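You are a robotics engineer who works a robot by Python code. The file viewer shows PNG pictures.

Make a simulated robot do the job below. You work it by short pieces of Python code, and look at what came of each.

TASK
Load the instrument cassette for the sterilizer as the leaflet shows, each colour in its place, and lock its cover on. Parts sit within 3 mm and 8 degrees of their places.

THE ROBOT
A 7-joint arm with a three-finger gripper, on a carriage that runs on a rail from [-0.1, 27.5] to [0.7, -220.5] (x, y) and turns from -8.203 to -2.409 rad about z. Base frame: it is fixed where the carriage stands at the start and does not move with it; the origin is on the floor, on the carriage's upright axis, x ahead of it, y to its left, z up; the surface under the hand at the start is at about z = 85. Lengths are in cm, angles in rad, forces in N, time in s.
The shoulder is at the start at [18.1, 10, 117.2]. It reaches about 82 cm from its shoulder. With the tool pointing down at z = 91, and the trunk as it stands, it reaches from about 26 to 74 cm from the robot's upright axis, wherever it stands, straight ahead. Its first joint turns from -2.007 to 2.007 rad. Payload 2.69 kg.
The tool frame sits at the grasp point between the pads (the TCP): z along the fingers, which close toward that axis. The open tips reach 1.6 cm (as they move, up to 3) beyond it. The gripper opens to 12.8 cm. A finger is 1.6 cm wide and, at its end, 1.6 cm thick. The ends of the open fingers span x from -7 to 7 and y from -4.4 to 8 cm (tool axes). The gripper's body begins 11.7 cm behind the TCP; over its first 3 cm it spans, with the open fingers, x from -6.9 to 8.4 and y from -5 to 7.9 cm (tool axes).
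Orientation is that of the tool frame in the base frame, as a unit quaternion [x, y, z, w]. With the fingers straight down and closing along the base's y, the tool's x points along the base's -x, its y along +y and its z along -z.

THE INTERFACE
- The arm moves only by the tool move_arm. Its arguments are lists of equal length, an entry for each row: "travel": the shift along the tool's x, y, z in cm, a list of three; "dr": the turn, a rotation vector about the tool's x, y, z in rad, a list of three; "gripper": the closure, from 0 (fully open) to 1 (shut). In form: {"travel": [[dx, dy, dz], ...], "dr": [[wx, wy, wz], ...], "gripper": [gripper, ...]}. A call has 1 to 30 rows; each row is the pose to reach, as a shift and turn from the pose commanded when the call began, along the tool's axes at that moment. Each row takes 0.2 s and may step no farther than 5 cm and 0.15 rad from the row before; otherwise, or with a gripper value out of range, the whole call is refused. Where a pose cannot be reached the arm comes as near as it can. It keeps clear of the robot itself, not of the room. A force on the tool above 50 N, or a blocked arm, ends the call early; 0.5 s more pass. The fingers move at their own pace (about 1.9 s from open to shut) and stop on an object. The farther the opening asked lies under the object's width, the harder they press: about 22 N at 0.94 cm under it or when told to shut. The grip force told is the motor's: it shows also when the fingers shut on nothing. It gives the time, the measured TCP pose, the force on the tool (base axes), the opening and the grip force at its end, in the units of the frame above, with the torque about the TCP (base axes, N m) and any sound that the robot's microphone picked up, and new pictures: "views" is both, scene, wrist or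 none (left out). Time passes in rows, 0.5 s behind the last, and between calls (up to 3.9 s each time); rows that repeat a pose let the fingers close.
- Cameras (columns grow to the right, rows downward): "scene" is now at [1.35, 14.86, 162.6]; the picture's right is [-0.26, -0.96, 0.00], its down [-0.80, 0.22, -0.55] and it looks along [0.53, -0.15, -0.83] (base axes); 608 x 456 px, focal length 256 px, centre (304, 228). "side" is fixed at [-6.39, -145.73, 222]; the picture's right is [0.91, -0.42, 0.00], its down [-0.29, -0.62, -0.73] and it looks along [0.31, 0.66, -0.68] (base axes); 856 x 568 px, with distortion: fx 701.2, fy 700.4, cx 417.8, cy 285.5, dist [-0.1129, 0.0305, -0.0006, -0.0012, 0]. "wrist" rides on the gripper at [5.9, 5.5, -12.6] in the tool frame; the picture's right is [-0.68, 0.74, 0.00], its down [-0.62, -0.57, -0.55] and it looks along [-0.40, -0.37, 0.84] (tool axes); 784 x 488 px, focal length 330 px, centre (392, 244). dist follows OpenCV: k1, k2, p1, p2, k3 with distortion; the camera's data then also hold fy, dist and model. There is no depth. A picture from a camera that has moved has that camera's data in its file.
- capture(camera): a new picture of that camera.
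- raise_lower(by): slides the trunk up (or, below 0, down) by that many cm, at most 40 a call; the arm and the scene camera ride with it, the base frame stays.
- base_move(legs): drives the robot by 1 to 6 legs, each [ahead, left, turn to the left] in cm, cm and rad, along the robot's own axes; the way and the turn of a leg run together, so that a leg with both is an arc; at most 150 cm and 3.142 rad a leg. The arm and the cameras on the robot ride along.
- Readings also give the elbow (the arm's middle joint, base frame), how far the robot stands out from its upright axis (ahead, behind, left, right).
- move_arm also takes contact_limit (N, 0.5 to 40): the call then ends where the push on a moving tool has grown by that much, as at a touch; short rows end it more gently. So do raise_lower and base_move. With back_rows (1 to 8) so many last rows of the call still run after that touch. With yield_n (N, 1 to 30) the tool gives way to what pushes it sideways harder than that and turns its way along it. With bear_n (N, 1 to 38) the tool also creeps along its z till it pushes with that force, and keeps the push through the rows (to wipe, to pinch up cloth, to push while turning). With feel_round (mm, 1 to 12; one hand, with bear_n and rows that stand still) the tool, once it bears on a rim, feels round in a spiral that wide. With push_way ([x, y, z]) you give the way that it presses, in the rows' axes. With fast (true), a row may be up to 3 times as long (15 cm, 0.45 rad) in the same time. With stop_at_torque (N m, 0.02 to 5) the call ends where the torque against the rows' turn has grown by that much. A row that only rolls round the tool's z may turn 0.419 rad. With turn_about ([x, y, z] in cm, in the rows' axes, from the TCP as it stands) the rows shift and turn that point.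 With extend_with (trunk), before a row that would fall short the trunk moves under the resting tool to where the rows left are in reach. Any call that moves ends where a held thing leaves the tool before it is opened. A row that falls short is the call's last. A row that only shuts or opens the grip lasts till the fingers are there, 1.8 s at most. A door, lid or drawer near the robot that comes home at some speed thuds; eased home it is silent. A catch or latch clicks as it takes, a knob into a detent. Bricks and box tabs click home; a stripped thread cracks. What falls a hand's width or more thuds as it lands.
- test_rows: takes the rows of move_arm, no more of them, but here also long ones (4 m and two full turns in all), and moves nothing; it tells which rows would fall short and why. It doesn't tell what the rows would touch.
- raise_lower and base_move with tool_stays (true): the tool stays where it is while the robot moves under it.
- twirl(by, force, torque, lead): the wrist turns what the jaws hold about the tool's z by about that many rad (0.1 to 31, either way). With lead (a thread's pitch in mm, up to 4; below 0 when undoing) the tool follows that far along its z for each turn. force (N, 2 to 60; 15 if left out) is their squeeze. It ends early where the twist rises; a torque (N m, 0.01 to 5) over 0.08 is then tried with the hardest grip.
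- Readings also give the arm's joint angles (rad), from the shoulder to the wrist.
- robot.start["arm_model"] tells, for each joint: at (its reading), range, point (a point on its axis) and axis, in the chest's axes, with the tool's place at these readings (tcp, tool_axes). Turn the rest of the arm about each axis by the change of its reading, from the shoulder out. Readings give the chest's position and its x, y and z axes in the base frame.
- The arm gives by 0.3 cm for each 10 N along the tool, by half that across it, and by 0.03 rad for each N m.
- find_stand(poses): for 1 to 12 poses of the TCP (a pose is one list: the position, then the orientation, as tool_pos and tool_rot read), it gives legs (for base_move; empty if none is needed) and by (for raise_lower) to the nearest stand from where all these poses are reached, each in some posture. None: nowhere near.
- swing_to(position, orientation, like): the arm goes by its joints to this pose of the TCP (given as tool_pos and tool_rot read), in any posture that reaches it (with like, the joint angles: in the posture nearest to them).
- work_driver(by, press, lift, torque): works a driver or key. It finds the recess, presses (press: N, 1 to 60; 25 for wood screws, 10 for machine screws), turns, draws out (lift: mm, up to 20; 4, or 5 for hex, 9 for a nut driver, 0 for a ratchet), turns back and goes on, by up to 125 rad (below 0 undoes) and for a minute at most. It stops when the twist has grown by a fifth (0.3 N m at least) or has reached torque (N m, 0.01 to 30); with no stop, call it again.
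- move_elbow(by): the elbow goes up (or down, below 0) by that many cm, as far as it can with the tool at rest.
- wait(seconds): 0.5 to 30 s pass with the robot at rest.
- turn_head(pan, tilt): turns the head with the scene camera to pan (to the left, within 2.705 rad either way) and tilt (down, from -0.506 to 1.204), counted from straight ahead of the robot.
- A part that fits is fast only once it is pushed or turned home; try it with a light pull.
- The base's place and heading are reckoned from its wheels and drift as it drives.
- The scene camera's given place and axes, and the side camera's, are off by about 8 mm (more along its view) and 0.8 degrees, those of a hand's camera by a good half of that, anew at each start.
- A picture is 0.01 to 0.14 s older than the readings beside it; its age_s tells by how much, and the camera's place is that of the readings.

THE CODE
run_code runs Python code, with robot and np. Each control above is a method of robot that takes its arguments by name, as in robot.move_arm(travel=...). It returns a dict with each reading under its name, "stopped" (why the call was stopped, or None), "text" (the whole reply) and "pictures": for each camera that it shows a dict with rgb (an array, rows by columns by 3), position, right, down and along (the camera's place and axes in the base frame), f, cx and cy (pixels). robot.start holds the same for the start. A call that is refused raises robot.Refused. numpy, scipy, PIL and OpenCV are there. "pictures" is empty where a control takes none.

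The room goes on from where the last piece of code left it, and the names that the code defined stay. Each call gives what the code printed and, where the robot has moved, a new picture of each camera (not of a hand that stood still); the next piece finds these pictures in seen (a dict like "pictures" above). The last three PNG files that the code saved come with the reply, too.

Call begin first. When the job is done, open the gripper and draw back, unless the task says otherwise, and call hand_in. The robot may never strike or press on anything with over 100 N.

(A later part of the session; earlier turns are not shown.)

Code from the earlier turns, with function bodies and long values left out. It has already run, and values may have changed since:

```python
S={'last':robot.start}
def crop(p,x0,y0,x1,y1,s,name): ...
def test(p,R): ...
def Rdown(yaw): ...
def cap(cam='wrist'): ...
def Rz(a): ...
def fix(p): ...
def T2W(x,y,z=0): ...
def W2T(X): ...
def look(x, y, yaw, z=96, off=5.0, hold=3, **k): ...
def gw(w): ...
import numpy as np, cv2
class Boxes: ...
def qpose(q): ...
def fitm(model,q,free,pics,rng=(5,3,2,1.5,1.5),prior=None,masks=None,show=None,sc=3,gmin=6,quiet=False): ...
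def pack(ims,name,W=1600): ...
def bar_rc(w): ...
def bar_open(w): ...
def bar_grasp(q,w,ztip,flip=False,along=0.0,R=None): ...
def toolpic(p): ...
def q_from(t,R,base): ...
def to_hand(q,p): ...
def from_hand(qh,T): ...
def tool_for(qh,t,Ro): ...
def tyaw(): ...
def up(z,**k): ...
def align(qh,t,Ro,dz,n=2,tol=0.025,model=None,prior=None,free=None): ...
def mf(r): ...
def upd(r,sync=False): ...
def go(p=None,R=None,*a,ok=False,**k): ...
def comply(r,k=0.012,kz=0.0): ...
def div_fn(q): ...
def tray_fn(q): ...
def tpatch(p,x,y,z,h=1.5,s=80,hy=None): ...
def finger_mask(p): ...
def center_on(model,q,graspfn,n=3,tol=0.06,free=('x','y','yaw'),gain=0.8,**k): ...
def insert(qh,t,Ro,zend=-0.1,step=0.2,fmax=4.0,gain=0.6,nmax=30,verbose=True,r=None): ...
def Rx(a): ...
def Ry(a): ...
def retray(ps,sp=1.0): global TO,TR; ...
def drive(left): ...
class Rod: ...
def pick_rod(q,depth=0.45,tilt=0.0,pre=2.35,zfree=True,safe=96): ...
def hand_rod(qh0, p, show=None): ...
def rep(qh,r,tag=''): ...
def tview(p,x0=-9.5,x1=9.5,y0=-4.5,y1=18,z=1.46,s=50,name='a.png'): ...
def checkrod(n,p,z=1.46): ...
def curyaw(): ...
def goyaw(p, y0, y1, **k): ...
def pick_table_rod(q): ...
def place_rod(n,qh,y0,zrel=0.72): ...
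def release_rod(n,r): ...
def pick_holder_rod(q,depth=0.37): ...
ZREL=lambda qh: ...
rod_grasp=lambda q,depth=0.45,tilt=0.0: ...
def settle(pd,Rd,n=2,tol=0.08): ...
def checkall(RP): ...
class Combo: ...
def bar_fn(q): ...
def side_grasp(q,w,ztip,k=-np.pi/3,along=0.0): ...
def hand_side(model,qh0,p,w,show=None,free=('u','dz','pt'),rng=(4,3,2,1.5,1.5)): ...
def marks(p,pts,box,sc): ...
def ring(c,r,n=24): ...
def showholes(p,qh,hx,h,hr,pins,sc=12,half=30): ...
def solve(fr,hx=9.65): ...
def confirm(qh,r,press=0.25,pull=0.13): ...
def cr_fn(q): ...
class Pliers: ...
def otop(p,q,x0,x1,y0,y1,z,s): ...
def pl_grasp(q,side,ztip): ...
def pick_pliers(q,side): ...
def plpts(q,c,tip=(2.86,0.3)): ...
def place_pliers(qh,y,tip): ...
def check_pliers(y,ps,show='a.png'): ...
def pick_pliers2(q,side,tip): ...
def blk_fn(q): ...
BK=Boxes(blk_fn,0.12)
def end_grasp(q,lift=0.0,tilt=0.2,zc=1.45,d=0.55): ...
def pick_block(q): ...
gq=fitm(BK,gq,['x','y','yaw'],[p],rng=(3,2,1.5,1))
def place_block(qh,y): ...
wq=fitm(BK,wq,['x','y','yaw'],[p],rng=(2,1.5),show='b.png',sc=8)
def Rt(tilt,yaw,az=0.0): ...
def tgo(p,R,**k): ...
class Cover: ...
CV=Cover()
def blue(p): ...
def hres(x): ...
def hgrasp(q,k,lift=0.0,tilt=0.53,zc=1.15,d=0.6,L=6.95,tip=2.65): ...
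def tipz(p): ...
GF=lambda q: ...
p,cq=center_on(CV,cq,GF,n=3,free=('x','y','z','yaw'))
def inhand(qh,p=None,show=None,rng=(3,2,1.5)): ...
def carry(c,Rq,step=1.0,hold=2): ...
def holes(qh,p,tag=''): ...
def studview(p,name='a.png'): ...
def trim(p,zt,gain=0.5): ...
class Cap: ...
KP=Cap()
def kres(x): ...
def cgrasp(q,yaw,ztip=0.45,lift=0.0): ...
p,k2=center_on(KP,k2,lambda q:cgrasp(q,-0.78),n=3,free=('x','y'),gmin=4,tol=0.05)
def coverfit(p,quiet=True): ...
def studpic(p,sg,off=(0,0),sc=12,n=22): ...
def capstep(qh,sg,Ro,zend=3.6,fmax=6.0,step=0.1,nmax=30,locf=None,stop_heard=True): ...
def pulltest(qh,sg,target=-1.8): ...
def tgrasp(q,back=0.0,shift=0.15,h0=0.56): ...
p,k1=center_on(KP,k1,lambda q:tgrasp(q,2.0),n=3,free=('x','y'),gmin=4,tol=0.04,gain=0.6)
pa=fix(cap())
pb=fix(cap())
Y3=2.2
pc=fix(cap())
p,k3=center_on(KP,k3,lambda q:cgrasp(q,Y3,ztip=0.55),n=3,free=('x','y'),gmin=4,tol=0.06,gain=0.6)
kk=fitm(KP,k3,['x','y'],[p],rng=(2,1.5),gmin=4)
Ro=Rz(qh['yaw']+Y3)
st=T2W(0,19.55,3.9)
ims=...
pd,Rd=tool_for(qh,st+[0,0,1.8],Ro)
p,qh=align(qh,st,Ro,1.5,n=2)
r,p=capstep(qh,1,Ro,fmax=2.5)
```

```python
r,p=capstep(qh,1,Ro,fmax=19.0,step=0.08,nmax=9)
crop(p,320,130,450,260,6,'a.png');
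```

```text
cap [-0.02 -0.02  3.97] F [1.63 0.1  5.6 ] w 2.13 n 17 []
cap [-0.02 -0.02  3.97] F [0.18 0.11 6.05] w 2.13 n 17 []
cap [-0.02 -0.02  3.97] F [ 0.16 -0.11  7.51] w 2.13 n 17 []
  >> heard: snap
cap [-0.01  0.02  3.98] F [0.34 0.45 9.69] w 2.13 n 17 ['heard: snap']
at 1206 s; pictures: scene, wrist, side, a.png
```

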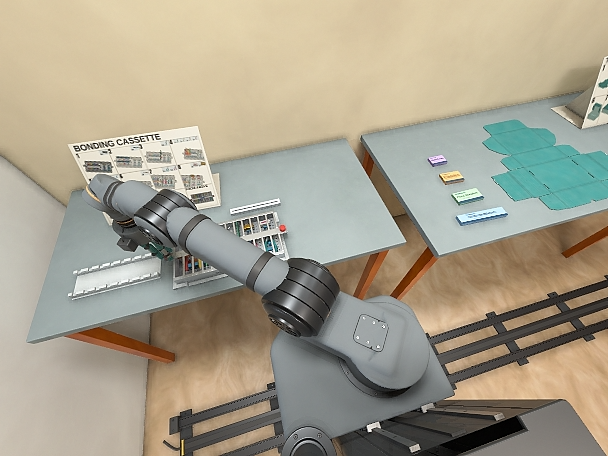

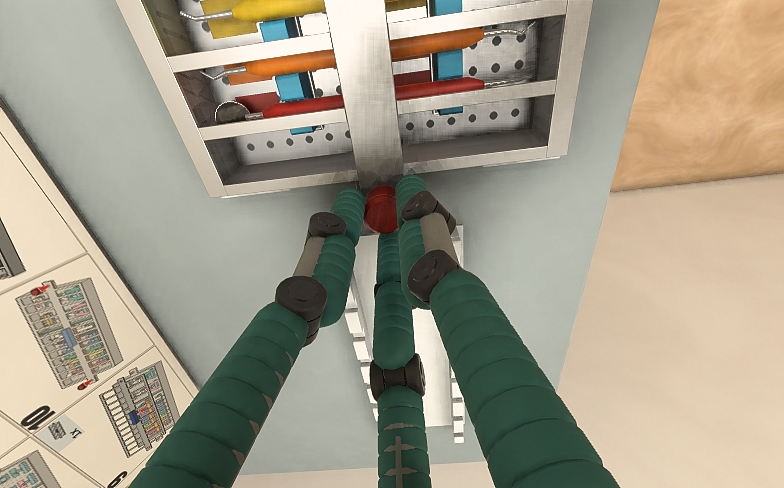

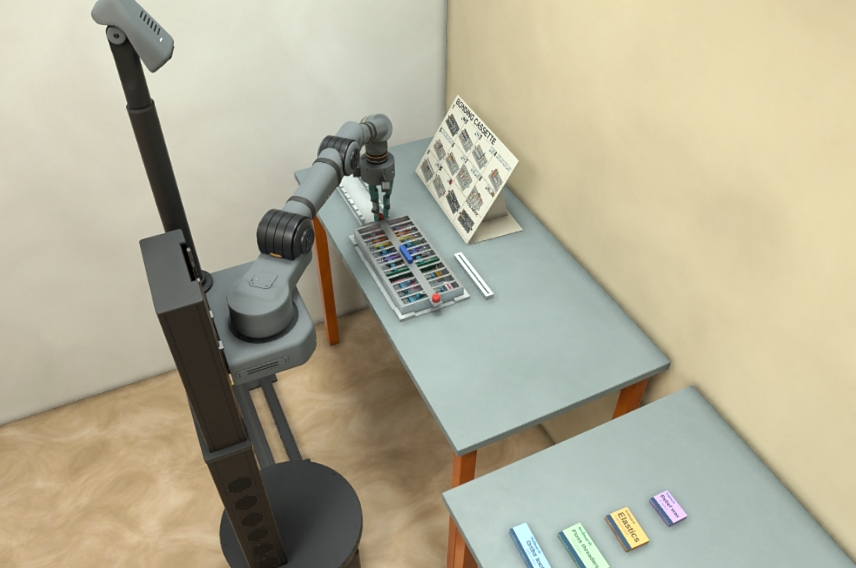

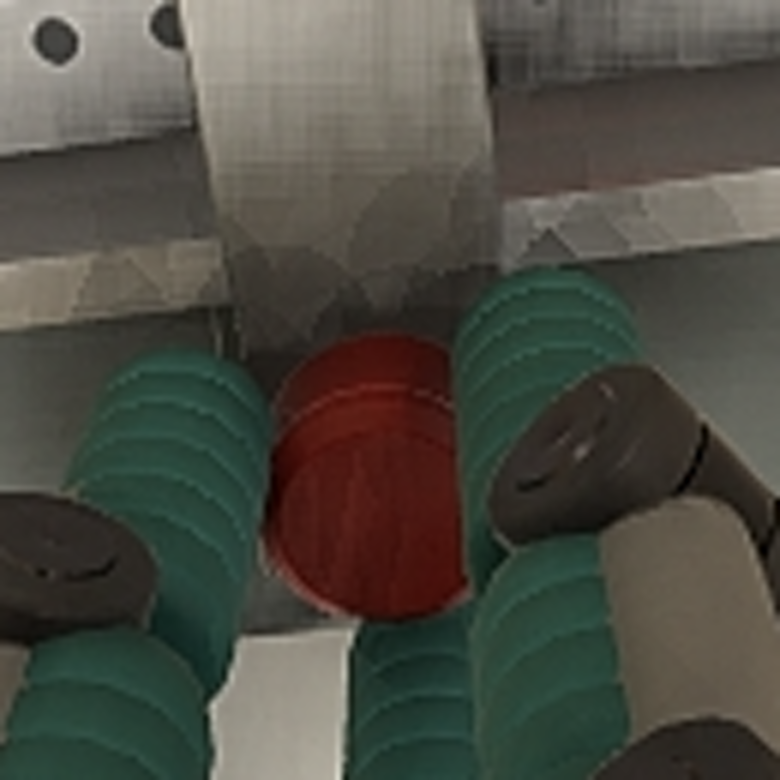

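```python
r=pulltest(qh,1)
r=go(g=gw(3.4),hold=5,quiet=True); print(r['gripper_width'],mf(r))
r=go(S['cp']+[0,0,2.5],step=0.5,hold=3,quiet=True)
up(98,step=1.5)
tgo([54,4,100],Rdown(0.78),g=gw(12.8),step=2,ang=0.1)
G=[]
for y,z,off in ((12,99,1.0),(0,106,2.0),(-12,99,1.0)):
    G.append(loc2(look(*T2W(0,y,0)[:2],0.78,z=z,off=off),True))
for sg,ps in ((1,G[:2]),(-1,G[1:])):
    c=T2W(0,sg*19.55,3.95); q=fitm(KP,dict(k2,x=c[0],y=c[1],z=c[2]),['x','y','z'],ps,rng=(2,1.5),gmin=4,quiet=True); print('cap',sg,W2T(qpose(q)[0]))
c=T2W(0,0,3.92); q=fitm(CV,dict(cq,x=c[0],y=c[1],z=c[2],yaw=tyaw()+np.pi/2),['x','y','z','yaw','pitch','roll'],G,rng=(2,1.5),quiet=True); print('cover',W2T(qpose(q)[0]),np.round([q['yaw']-tyaw()-np.pi/2,q['pitch'],q['roll']],4).tolist())
pack([cv2.resize(cv2.rotate(g['rgb'][:260],cv2.ROTATE_180),None,fx=2,fy=2,interpolation=cv2.INTER_CUBIC) for g in G],'a.png')
```

```text
pull [-0.01  0.02  3.99] [0.79 1.66 5.74]
pull [-0.01  0.02  3.99] [0.95 1.7  5.75]
pull [-0.01  0.03  3.99] [-0.04  1.54  3.52]
pull [-0.02  0.02  3.99] [-0.33  1.41  3.69]
pull [-0.02  0.03  3.99] [-1.33  1.98  2.27]
pull [-0.01  0.02  4.  ] [0.33 2.69 0.62]
pull [-0.01  0.02  3.99] [-0.71  0.15 -2.18]
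[-1.   -0.71 -0.87]
3.35 [-0.56 -0.34 -0.21]
loc n 32 d [-0.09  0.01  0.06] [0.01 0.59 0.05] rms 0.25
loc n 37 d [-0.09  0.1  -0.07] [0.13 0.67 0.41] rms 0.29
loc n 27 d [0.02 0.09 0.01] [-0.44  0.18 -0.36] rms 0.24
cap 1 [-0.   19.55  3.98]
cap -1 [  0.01 -19.56   3.95]
cover [-0.05 -0.04  3.92] [0.0001, -0.0009, 0.0045]
at 1228 s; pictures: scene, wrist, side, a.png
```

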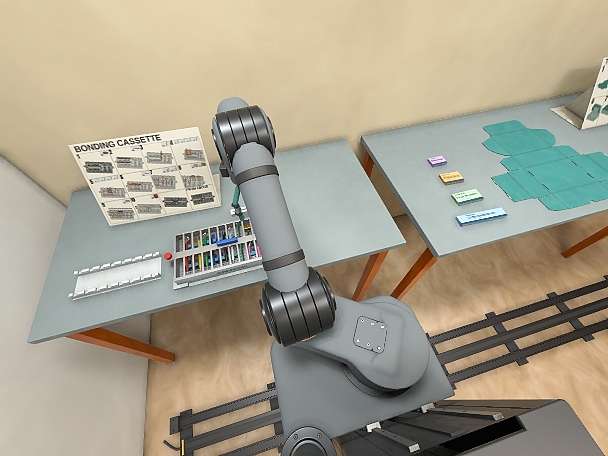

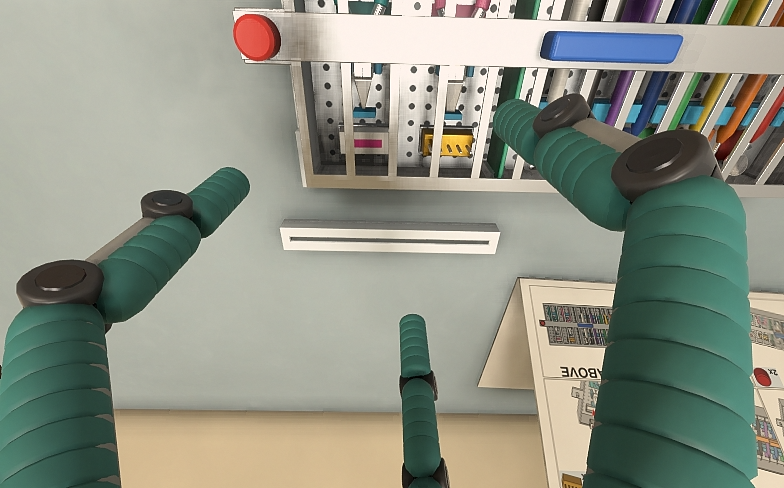

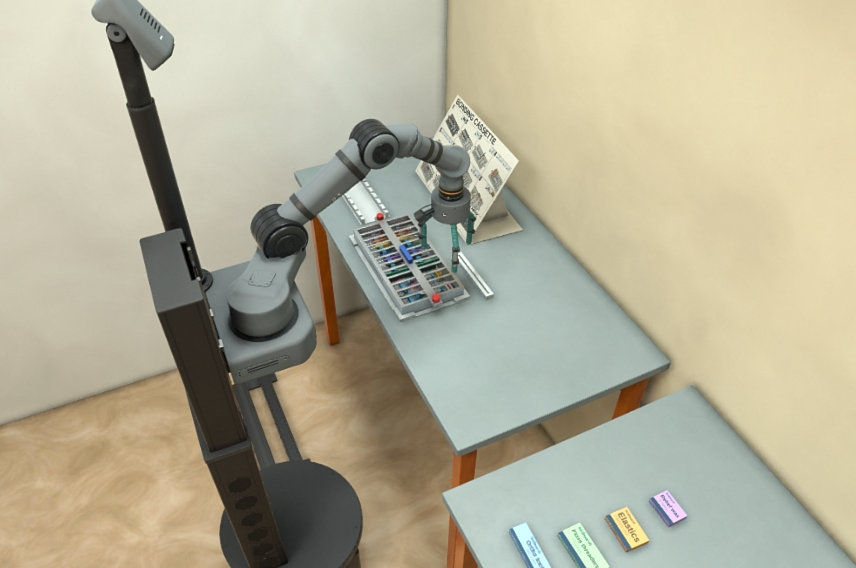

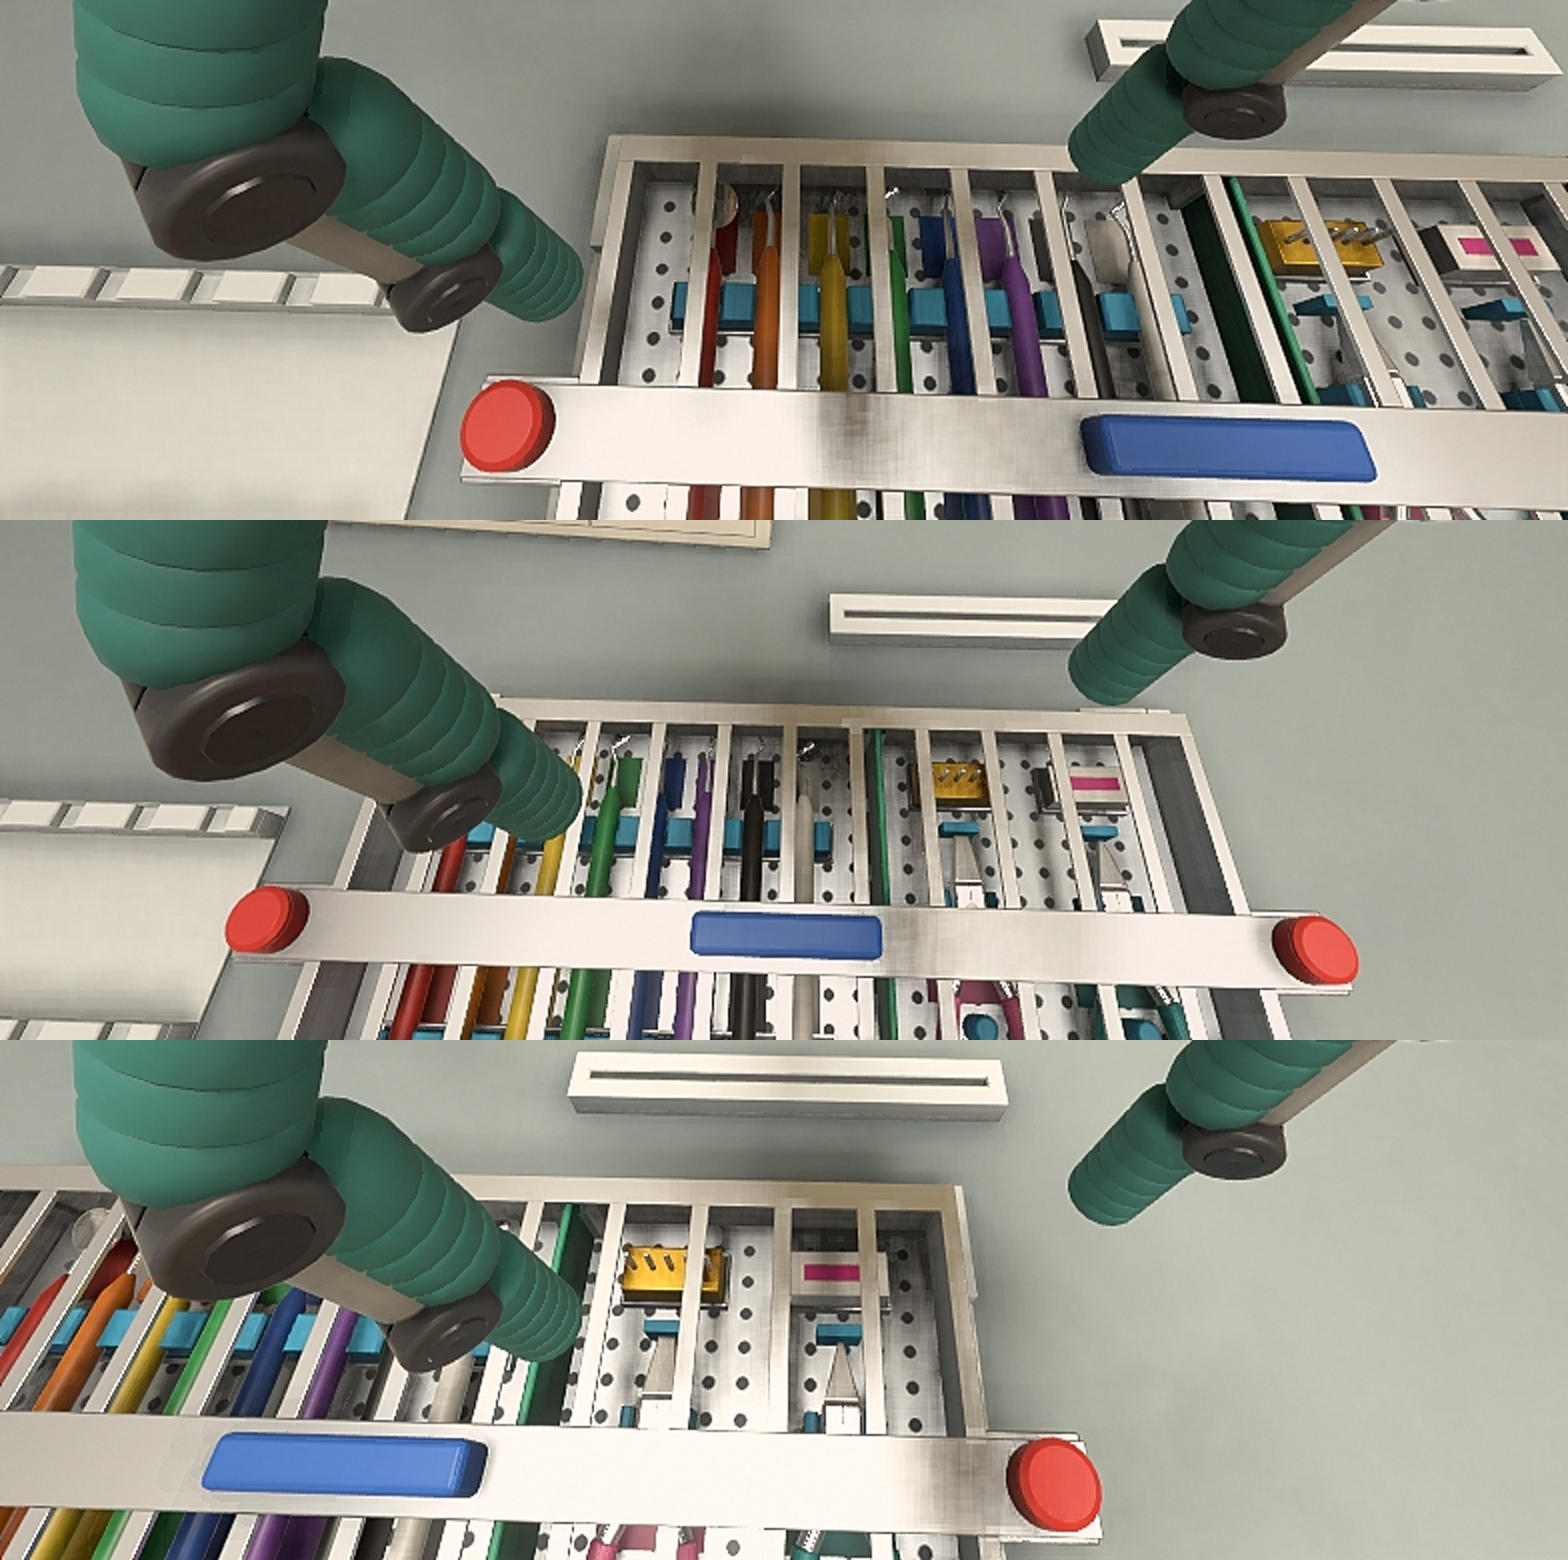

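```python
for y,q0 in ((-7.77,gq),(-13.97,wq)):
    c=T2W(6.6,y,0.08); q=fitm(BK,dict(q0,x=c[0],y=c[1],z=c[2],yaw=tyaw()+np.pi/2),['x','y','yaw'],[G[2]],rng=(1.5,1.5),quiet=True); print('block',W2T(qpose(q)[0]),round(q['yaw']-tyaw()-np.pi/2,3))
up(106,step=1.5)
r=tgo([52,-42,108],Rdown(0.78),g=0,step=2.0,hold=3); print(r['joint angles'],r['gripper_width'])
r=robot.wait(seconds=3); print(r['text'])
sc=robot.capture(camera='side'); sc=sc['pictures']['side'] if 'pictures' in sc else sc
crop(sc,320,150,540,340,5,'a.png');
```

```text
block [ 6.6  -7.76  0.08] 0.01
block [  6.58 -14.01   0.08] -0.002
[-0.721, 1.173, 0.499, 1.684, -0.304, 1.122, -1.541] 12.77
time_s: 1235.5
tool_pos: [51.95, -42.13, 107.73]
tool_rot: [-0.38, 0.925, 0.0, 0.0]
force: [0.0, 0.0, 0.7]
mean force: [0.08, 0.05, -0.02]
ft_torque: [0.0, 0.01, -0.01]
gripper_width: 12.77
finger_force: 0.0
joint angles: [-0.721, 1.173, 0.499, 1.684, -0.305, 1.122, -1.541]
elbow: [33.38, -32.51, 146.53]
trunk travel left (down, up): [-84.4, 14.6]
robot x, y, heading: [-0.07, -35.46, -0.009]
stands out: [60.6, 21.8, 84.2, 206.0]
chest position: [0.11, -35.6, 123.0]
chest axes: [[1.0, -0.0065, 0.0], [0.0065, 1.0, 0.0], [0.0, 0.0, 1.0]]
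head pan, tilt: [-0.267, 0.986]
stops so far: 1
at 1235 s; pictures: scene, wrist, side, a.png
```

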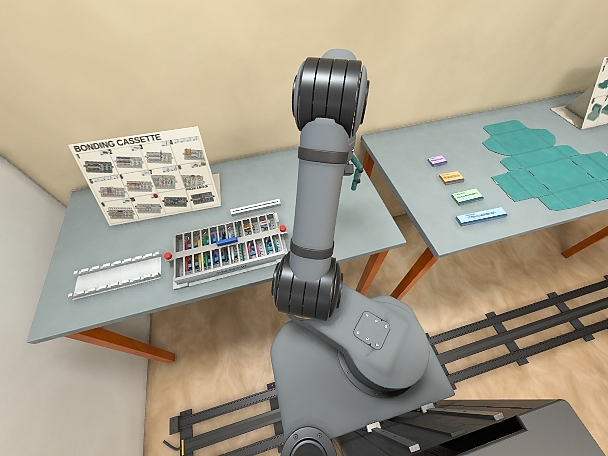

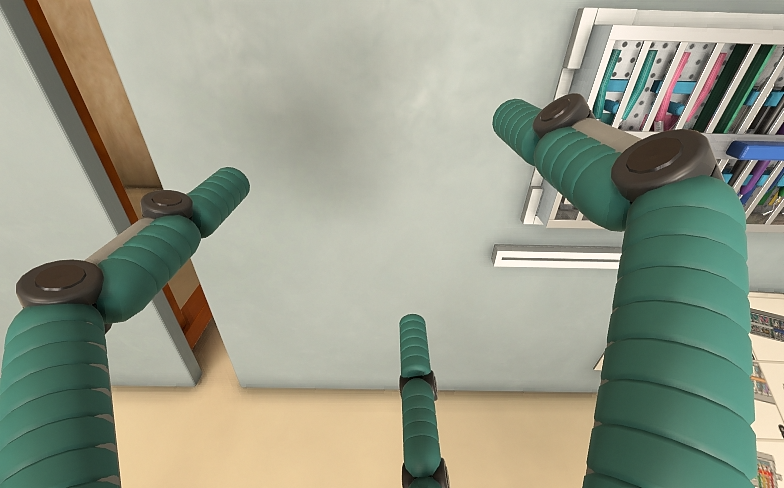

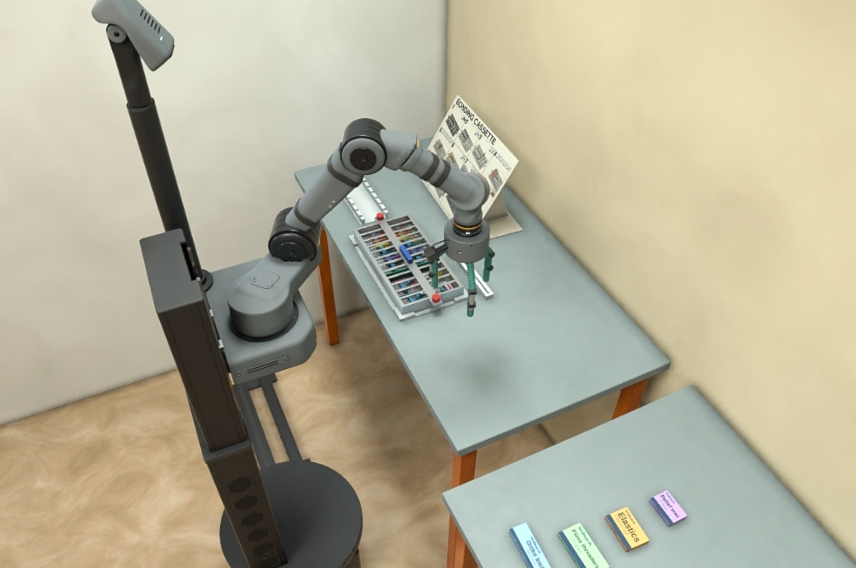

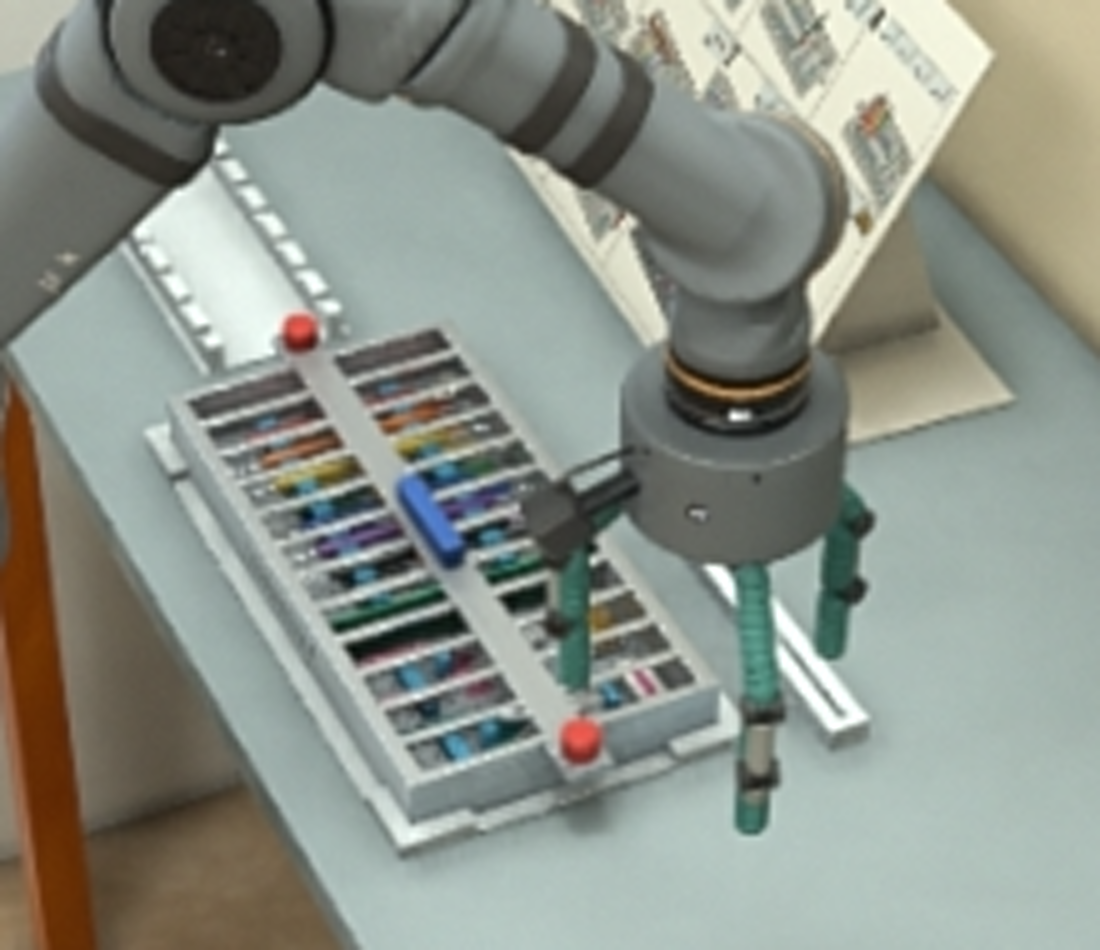

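Request:
hand_in()

```text
Handed in.
```

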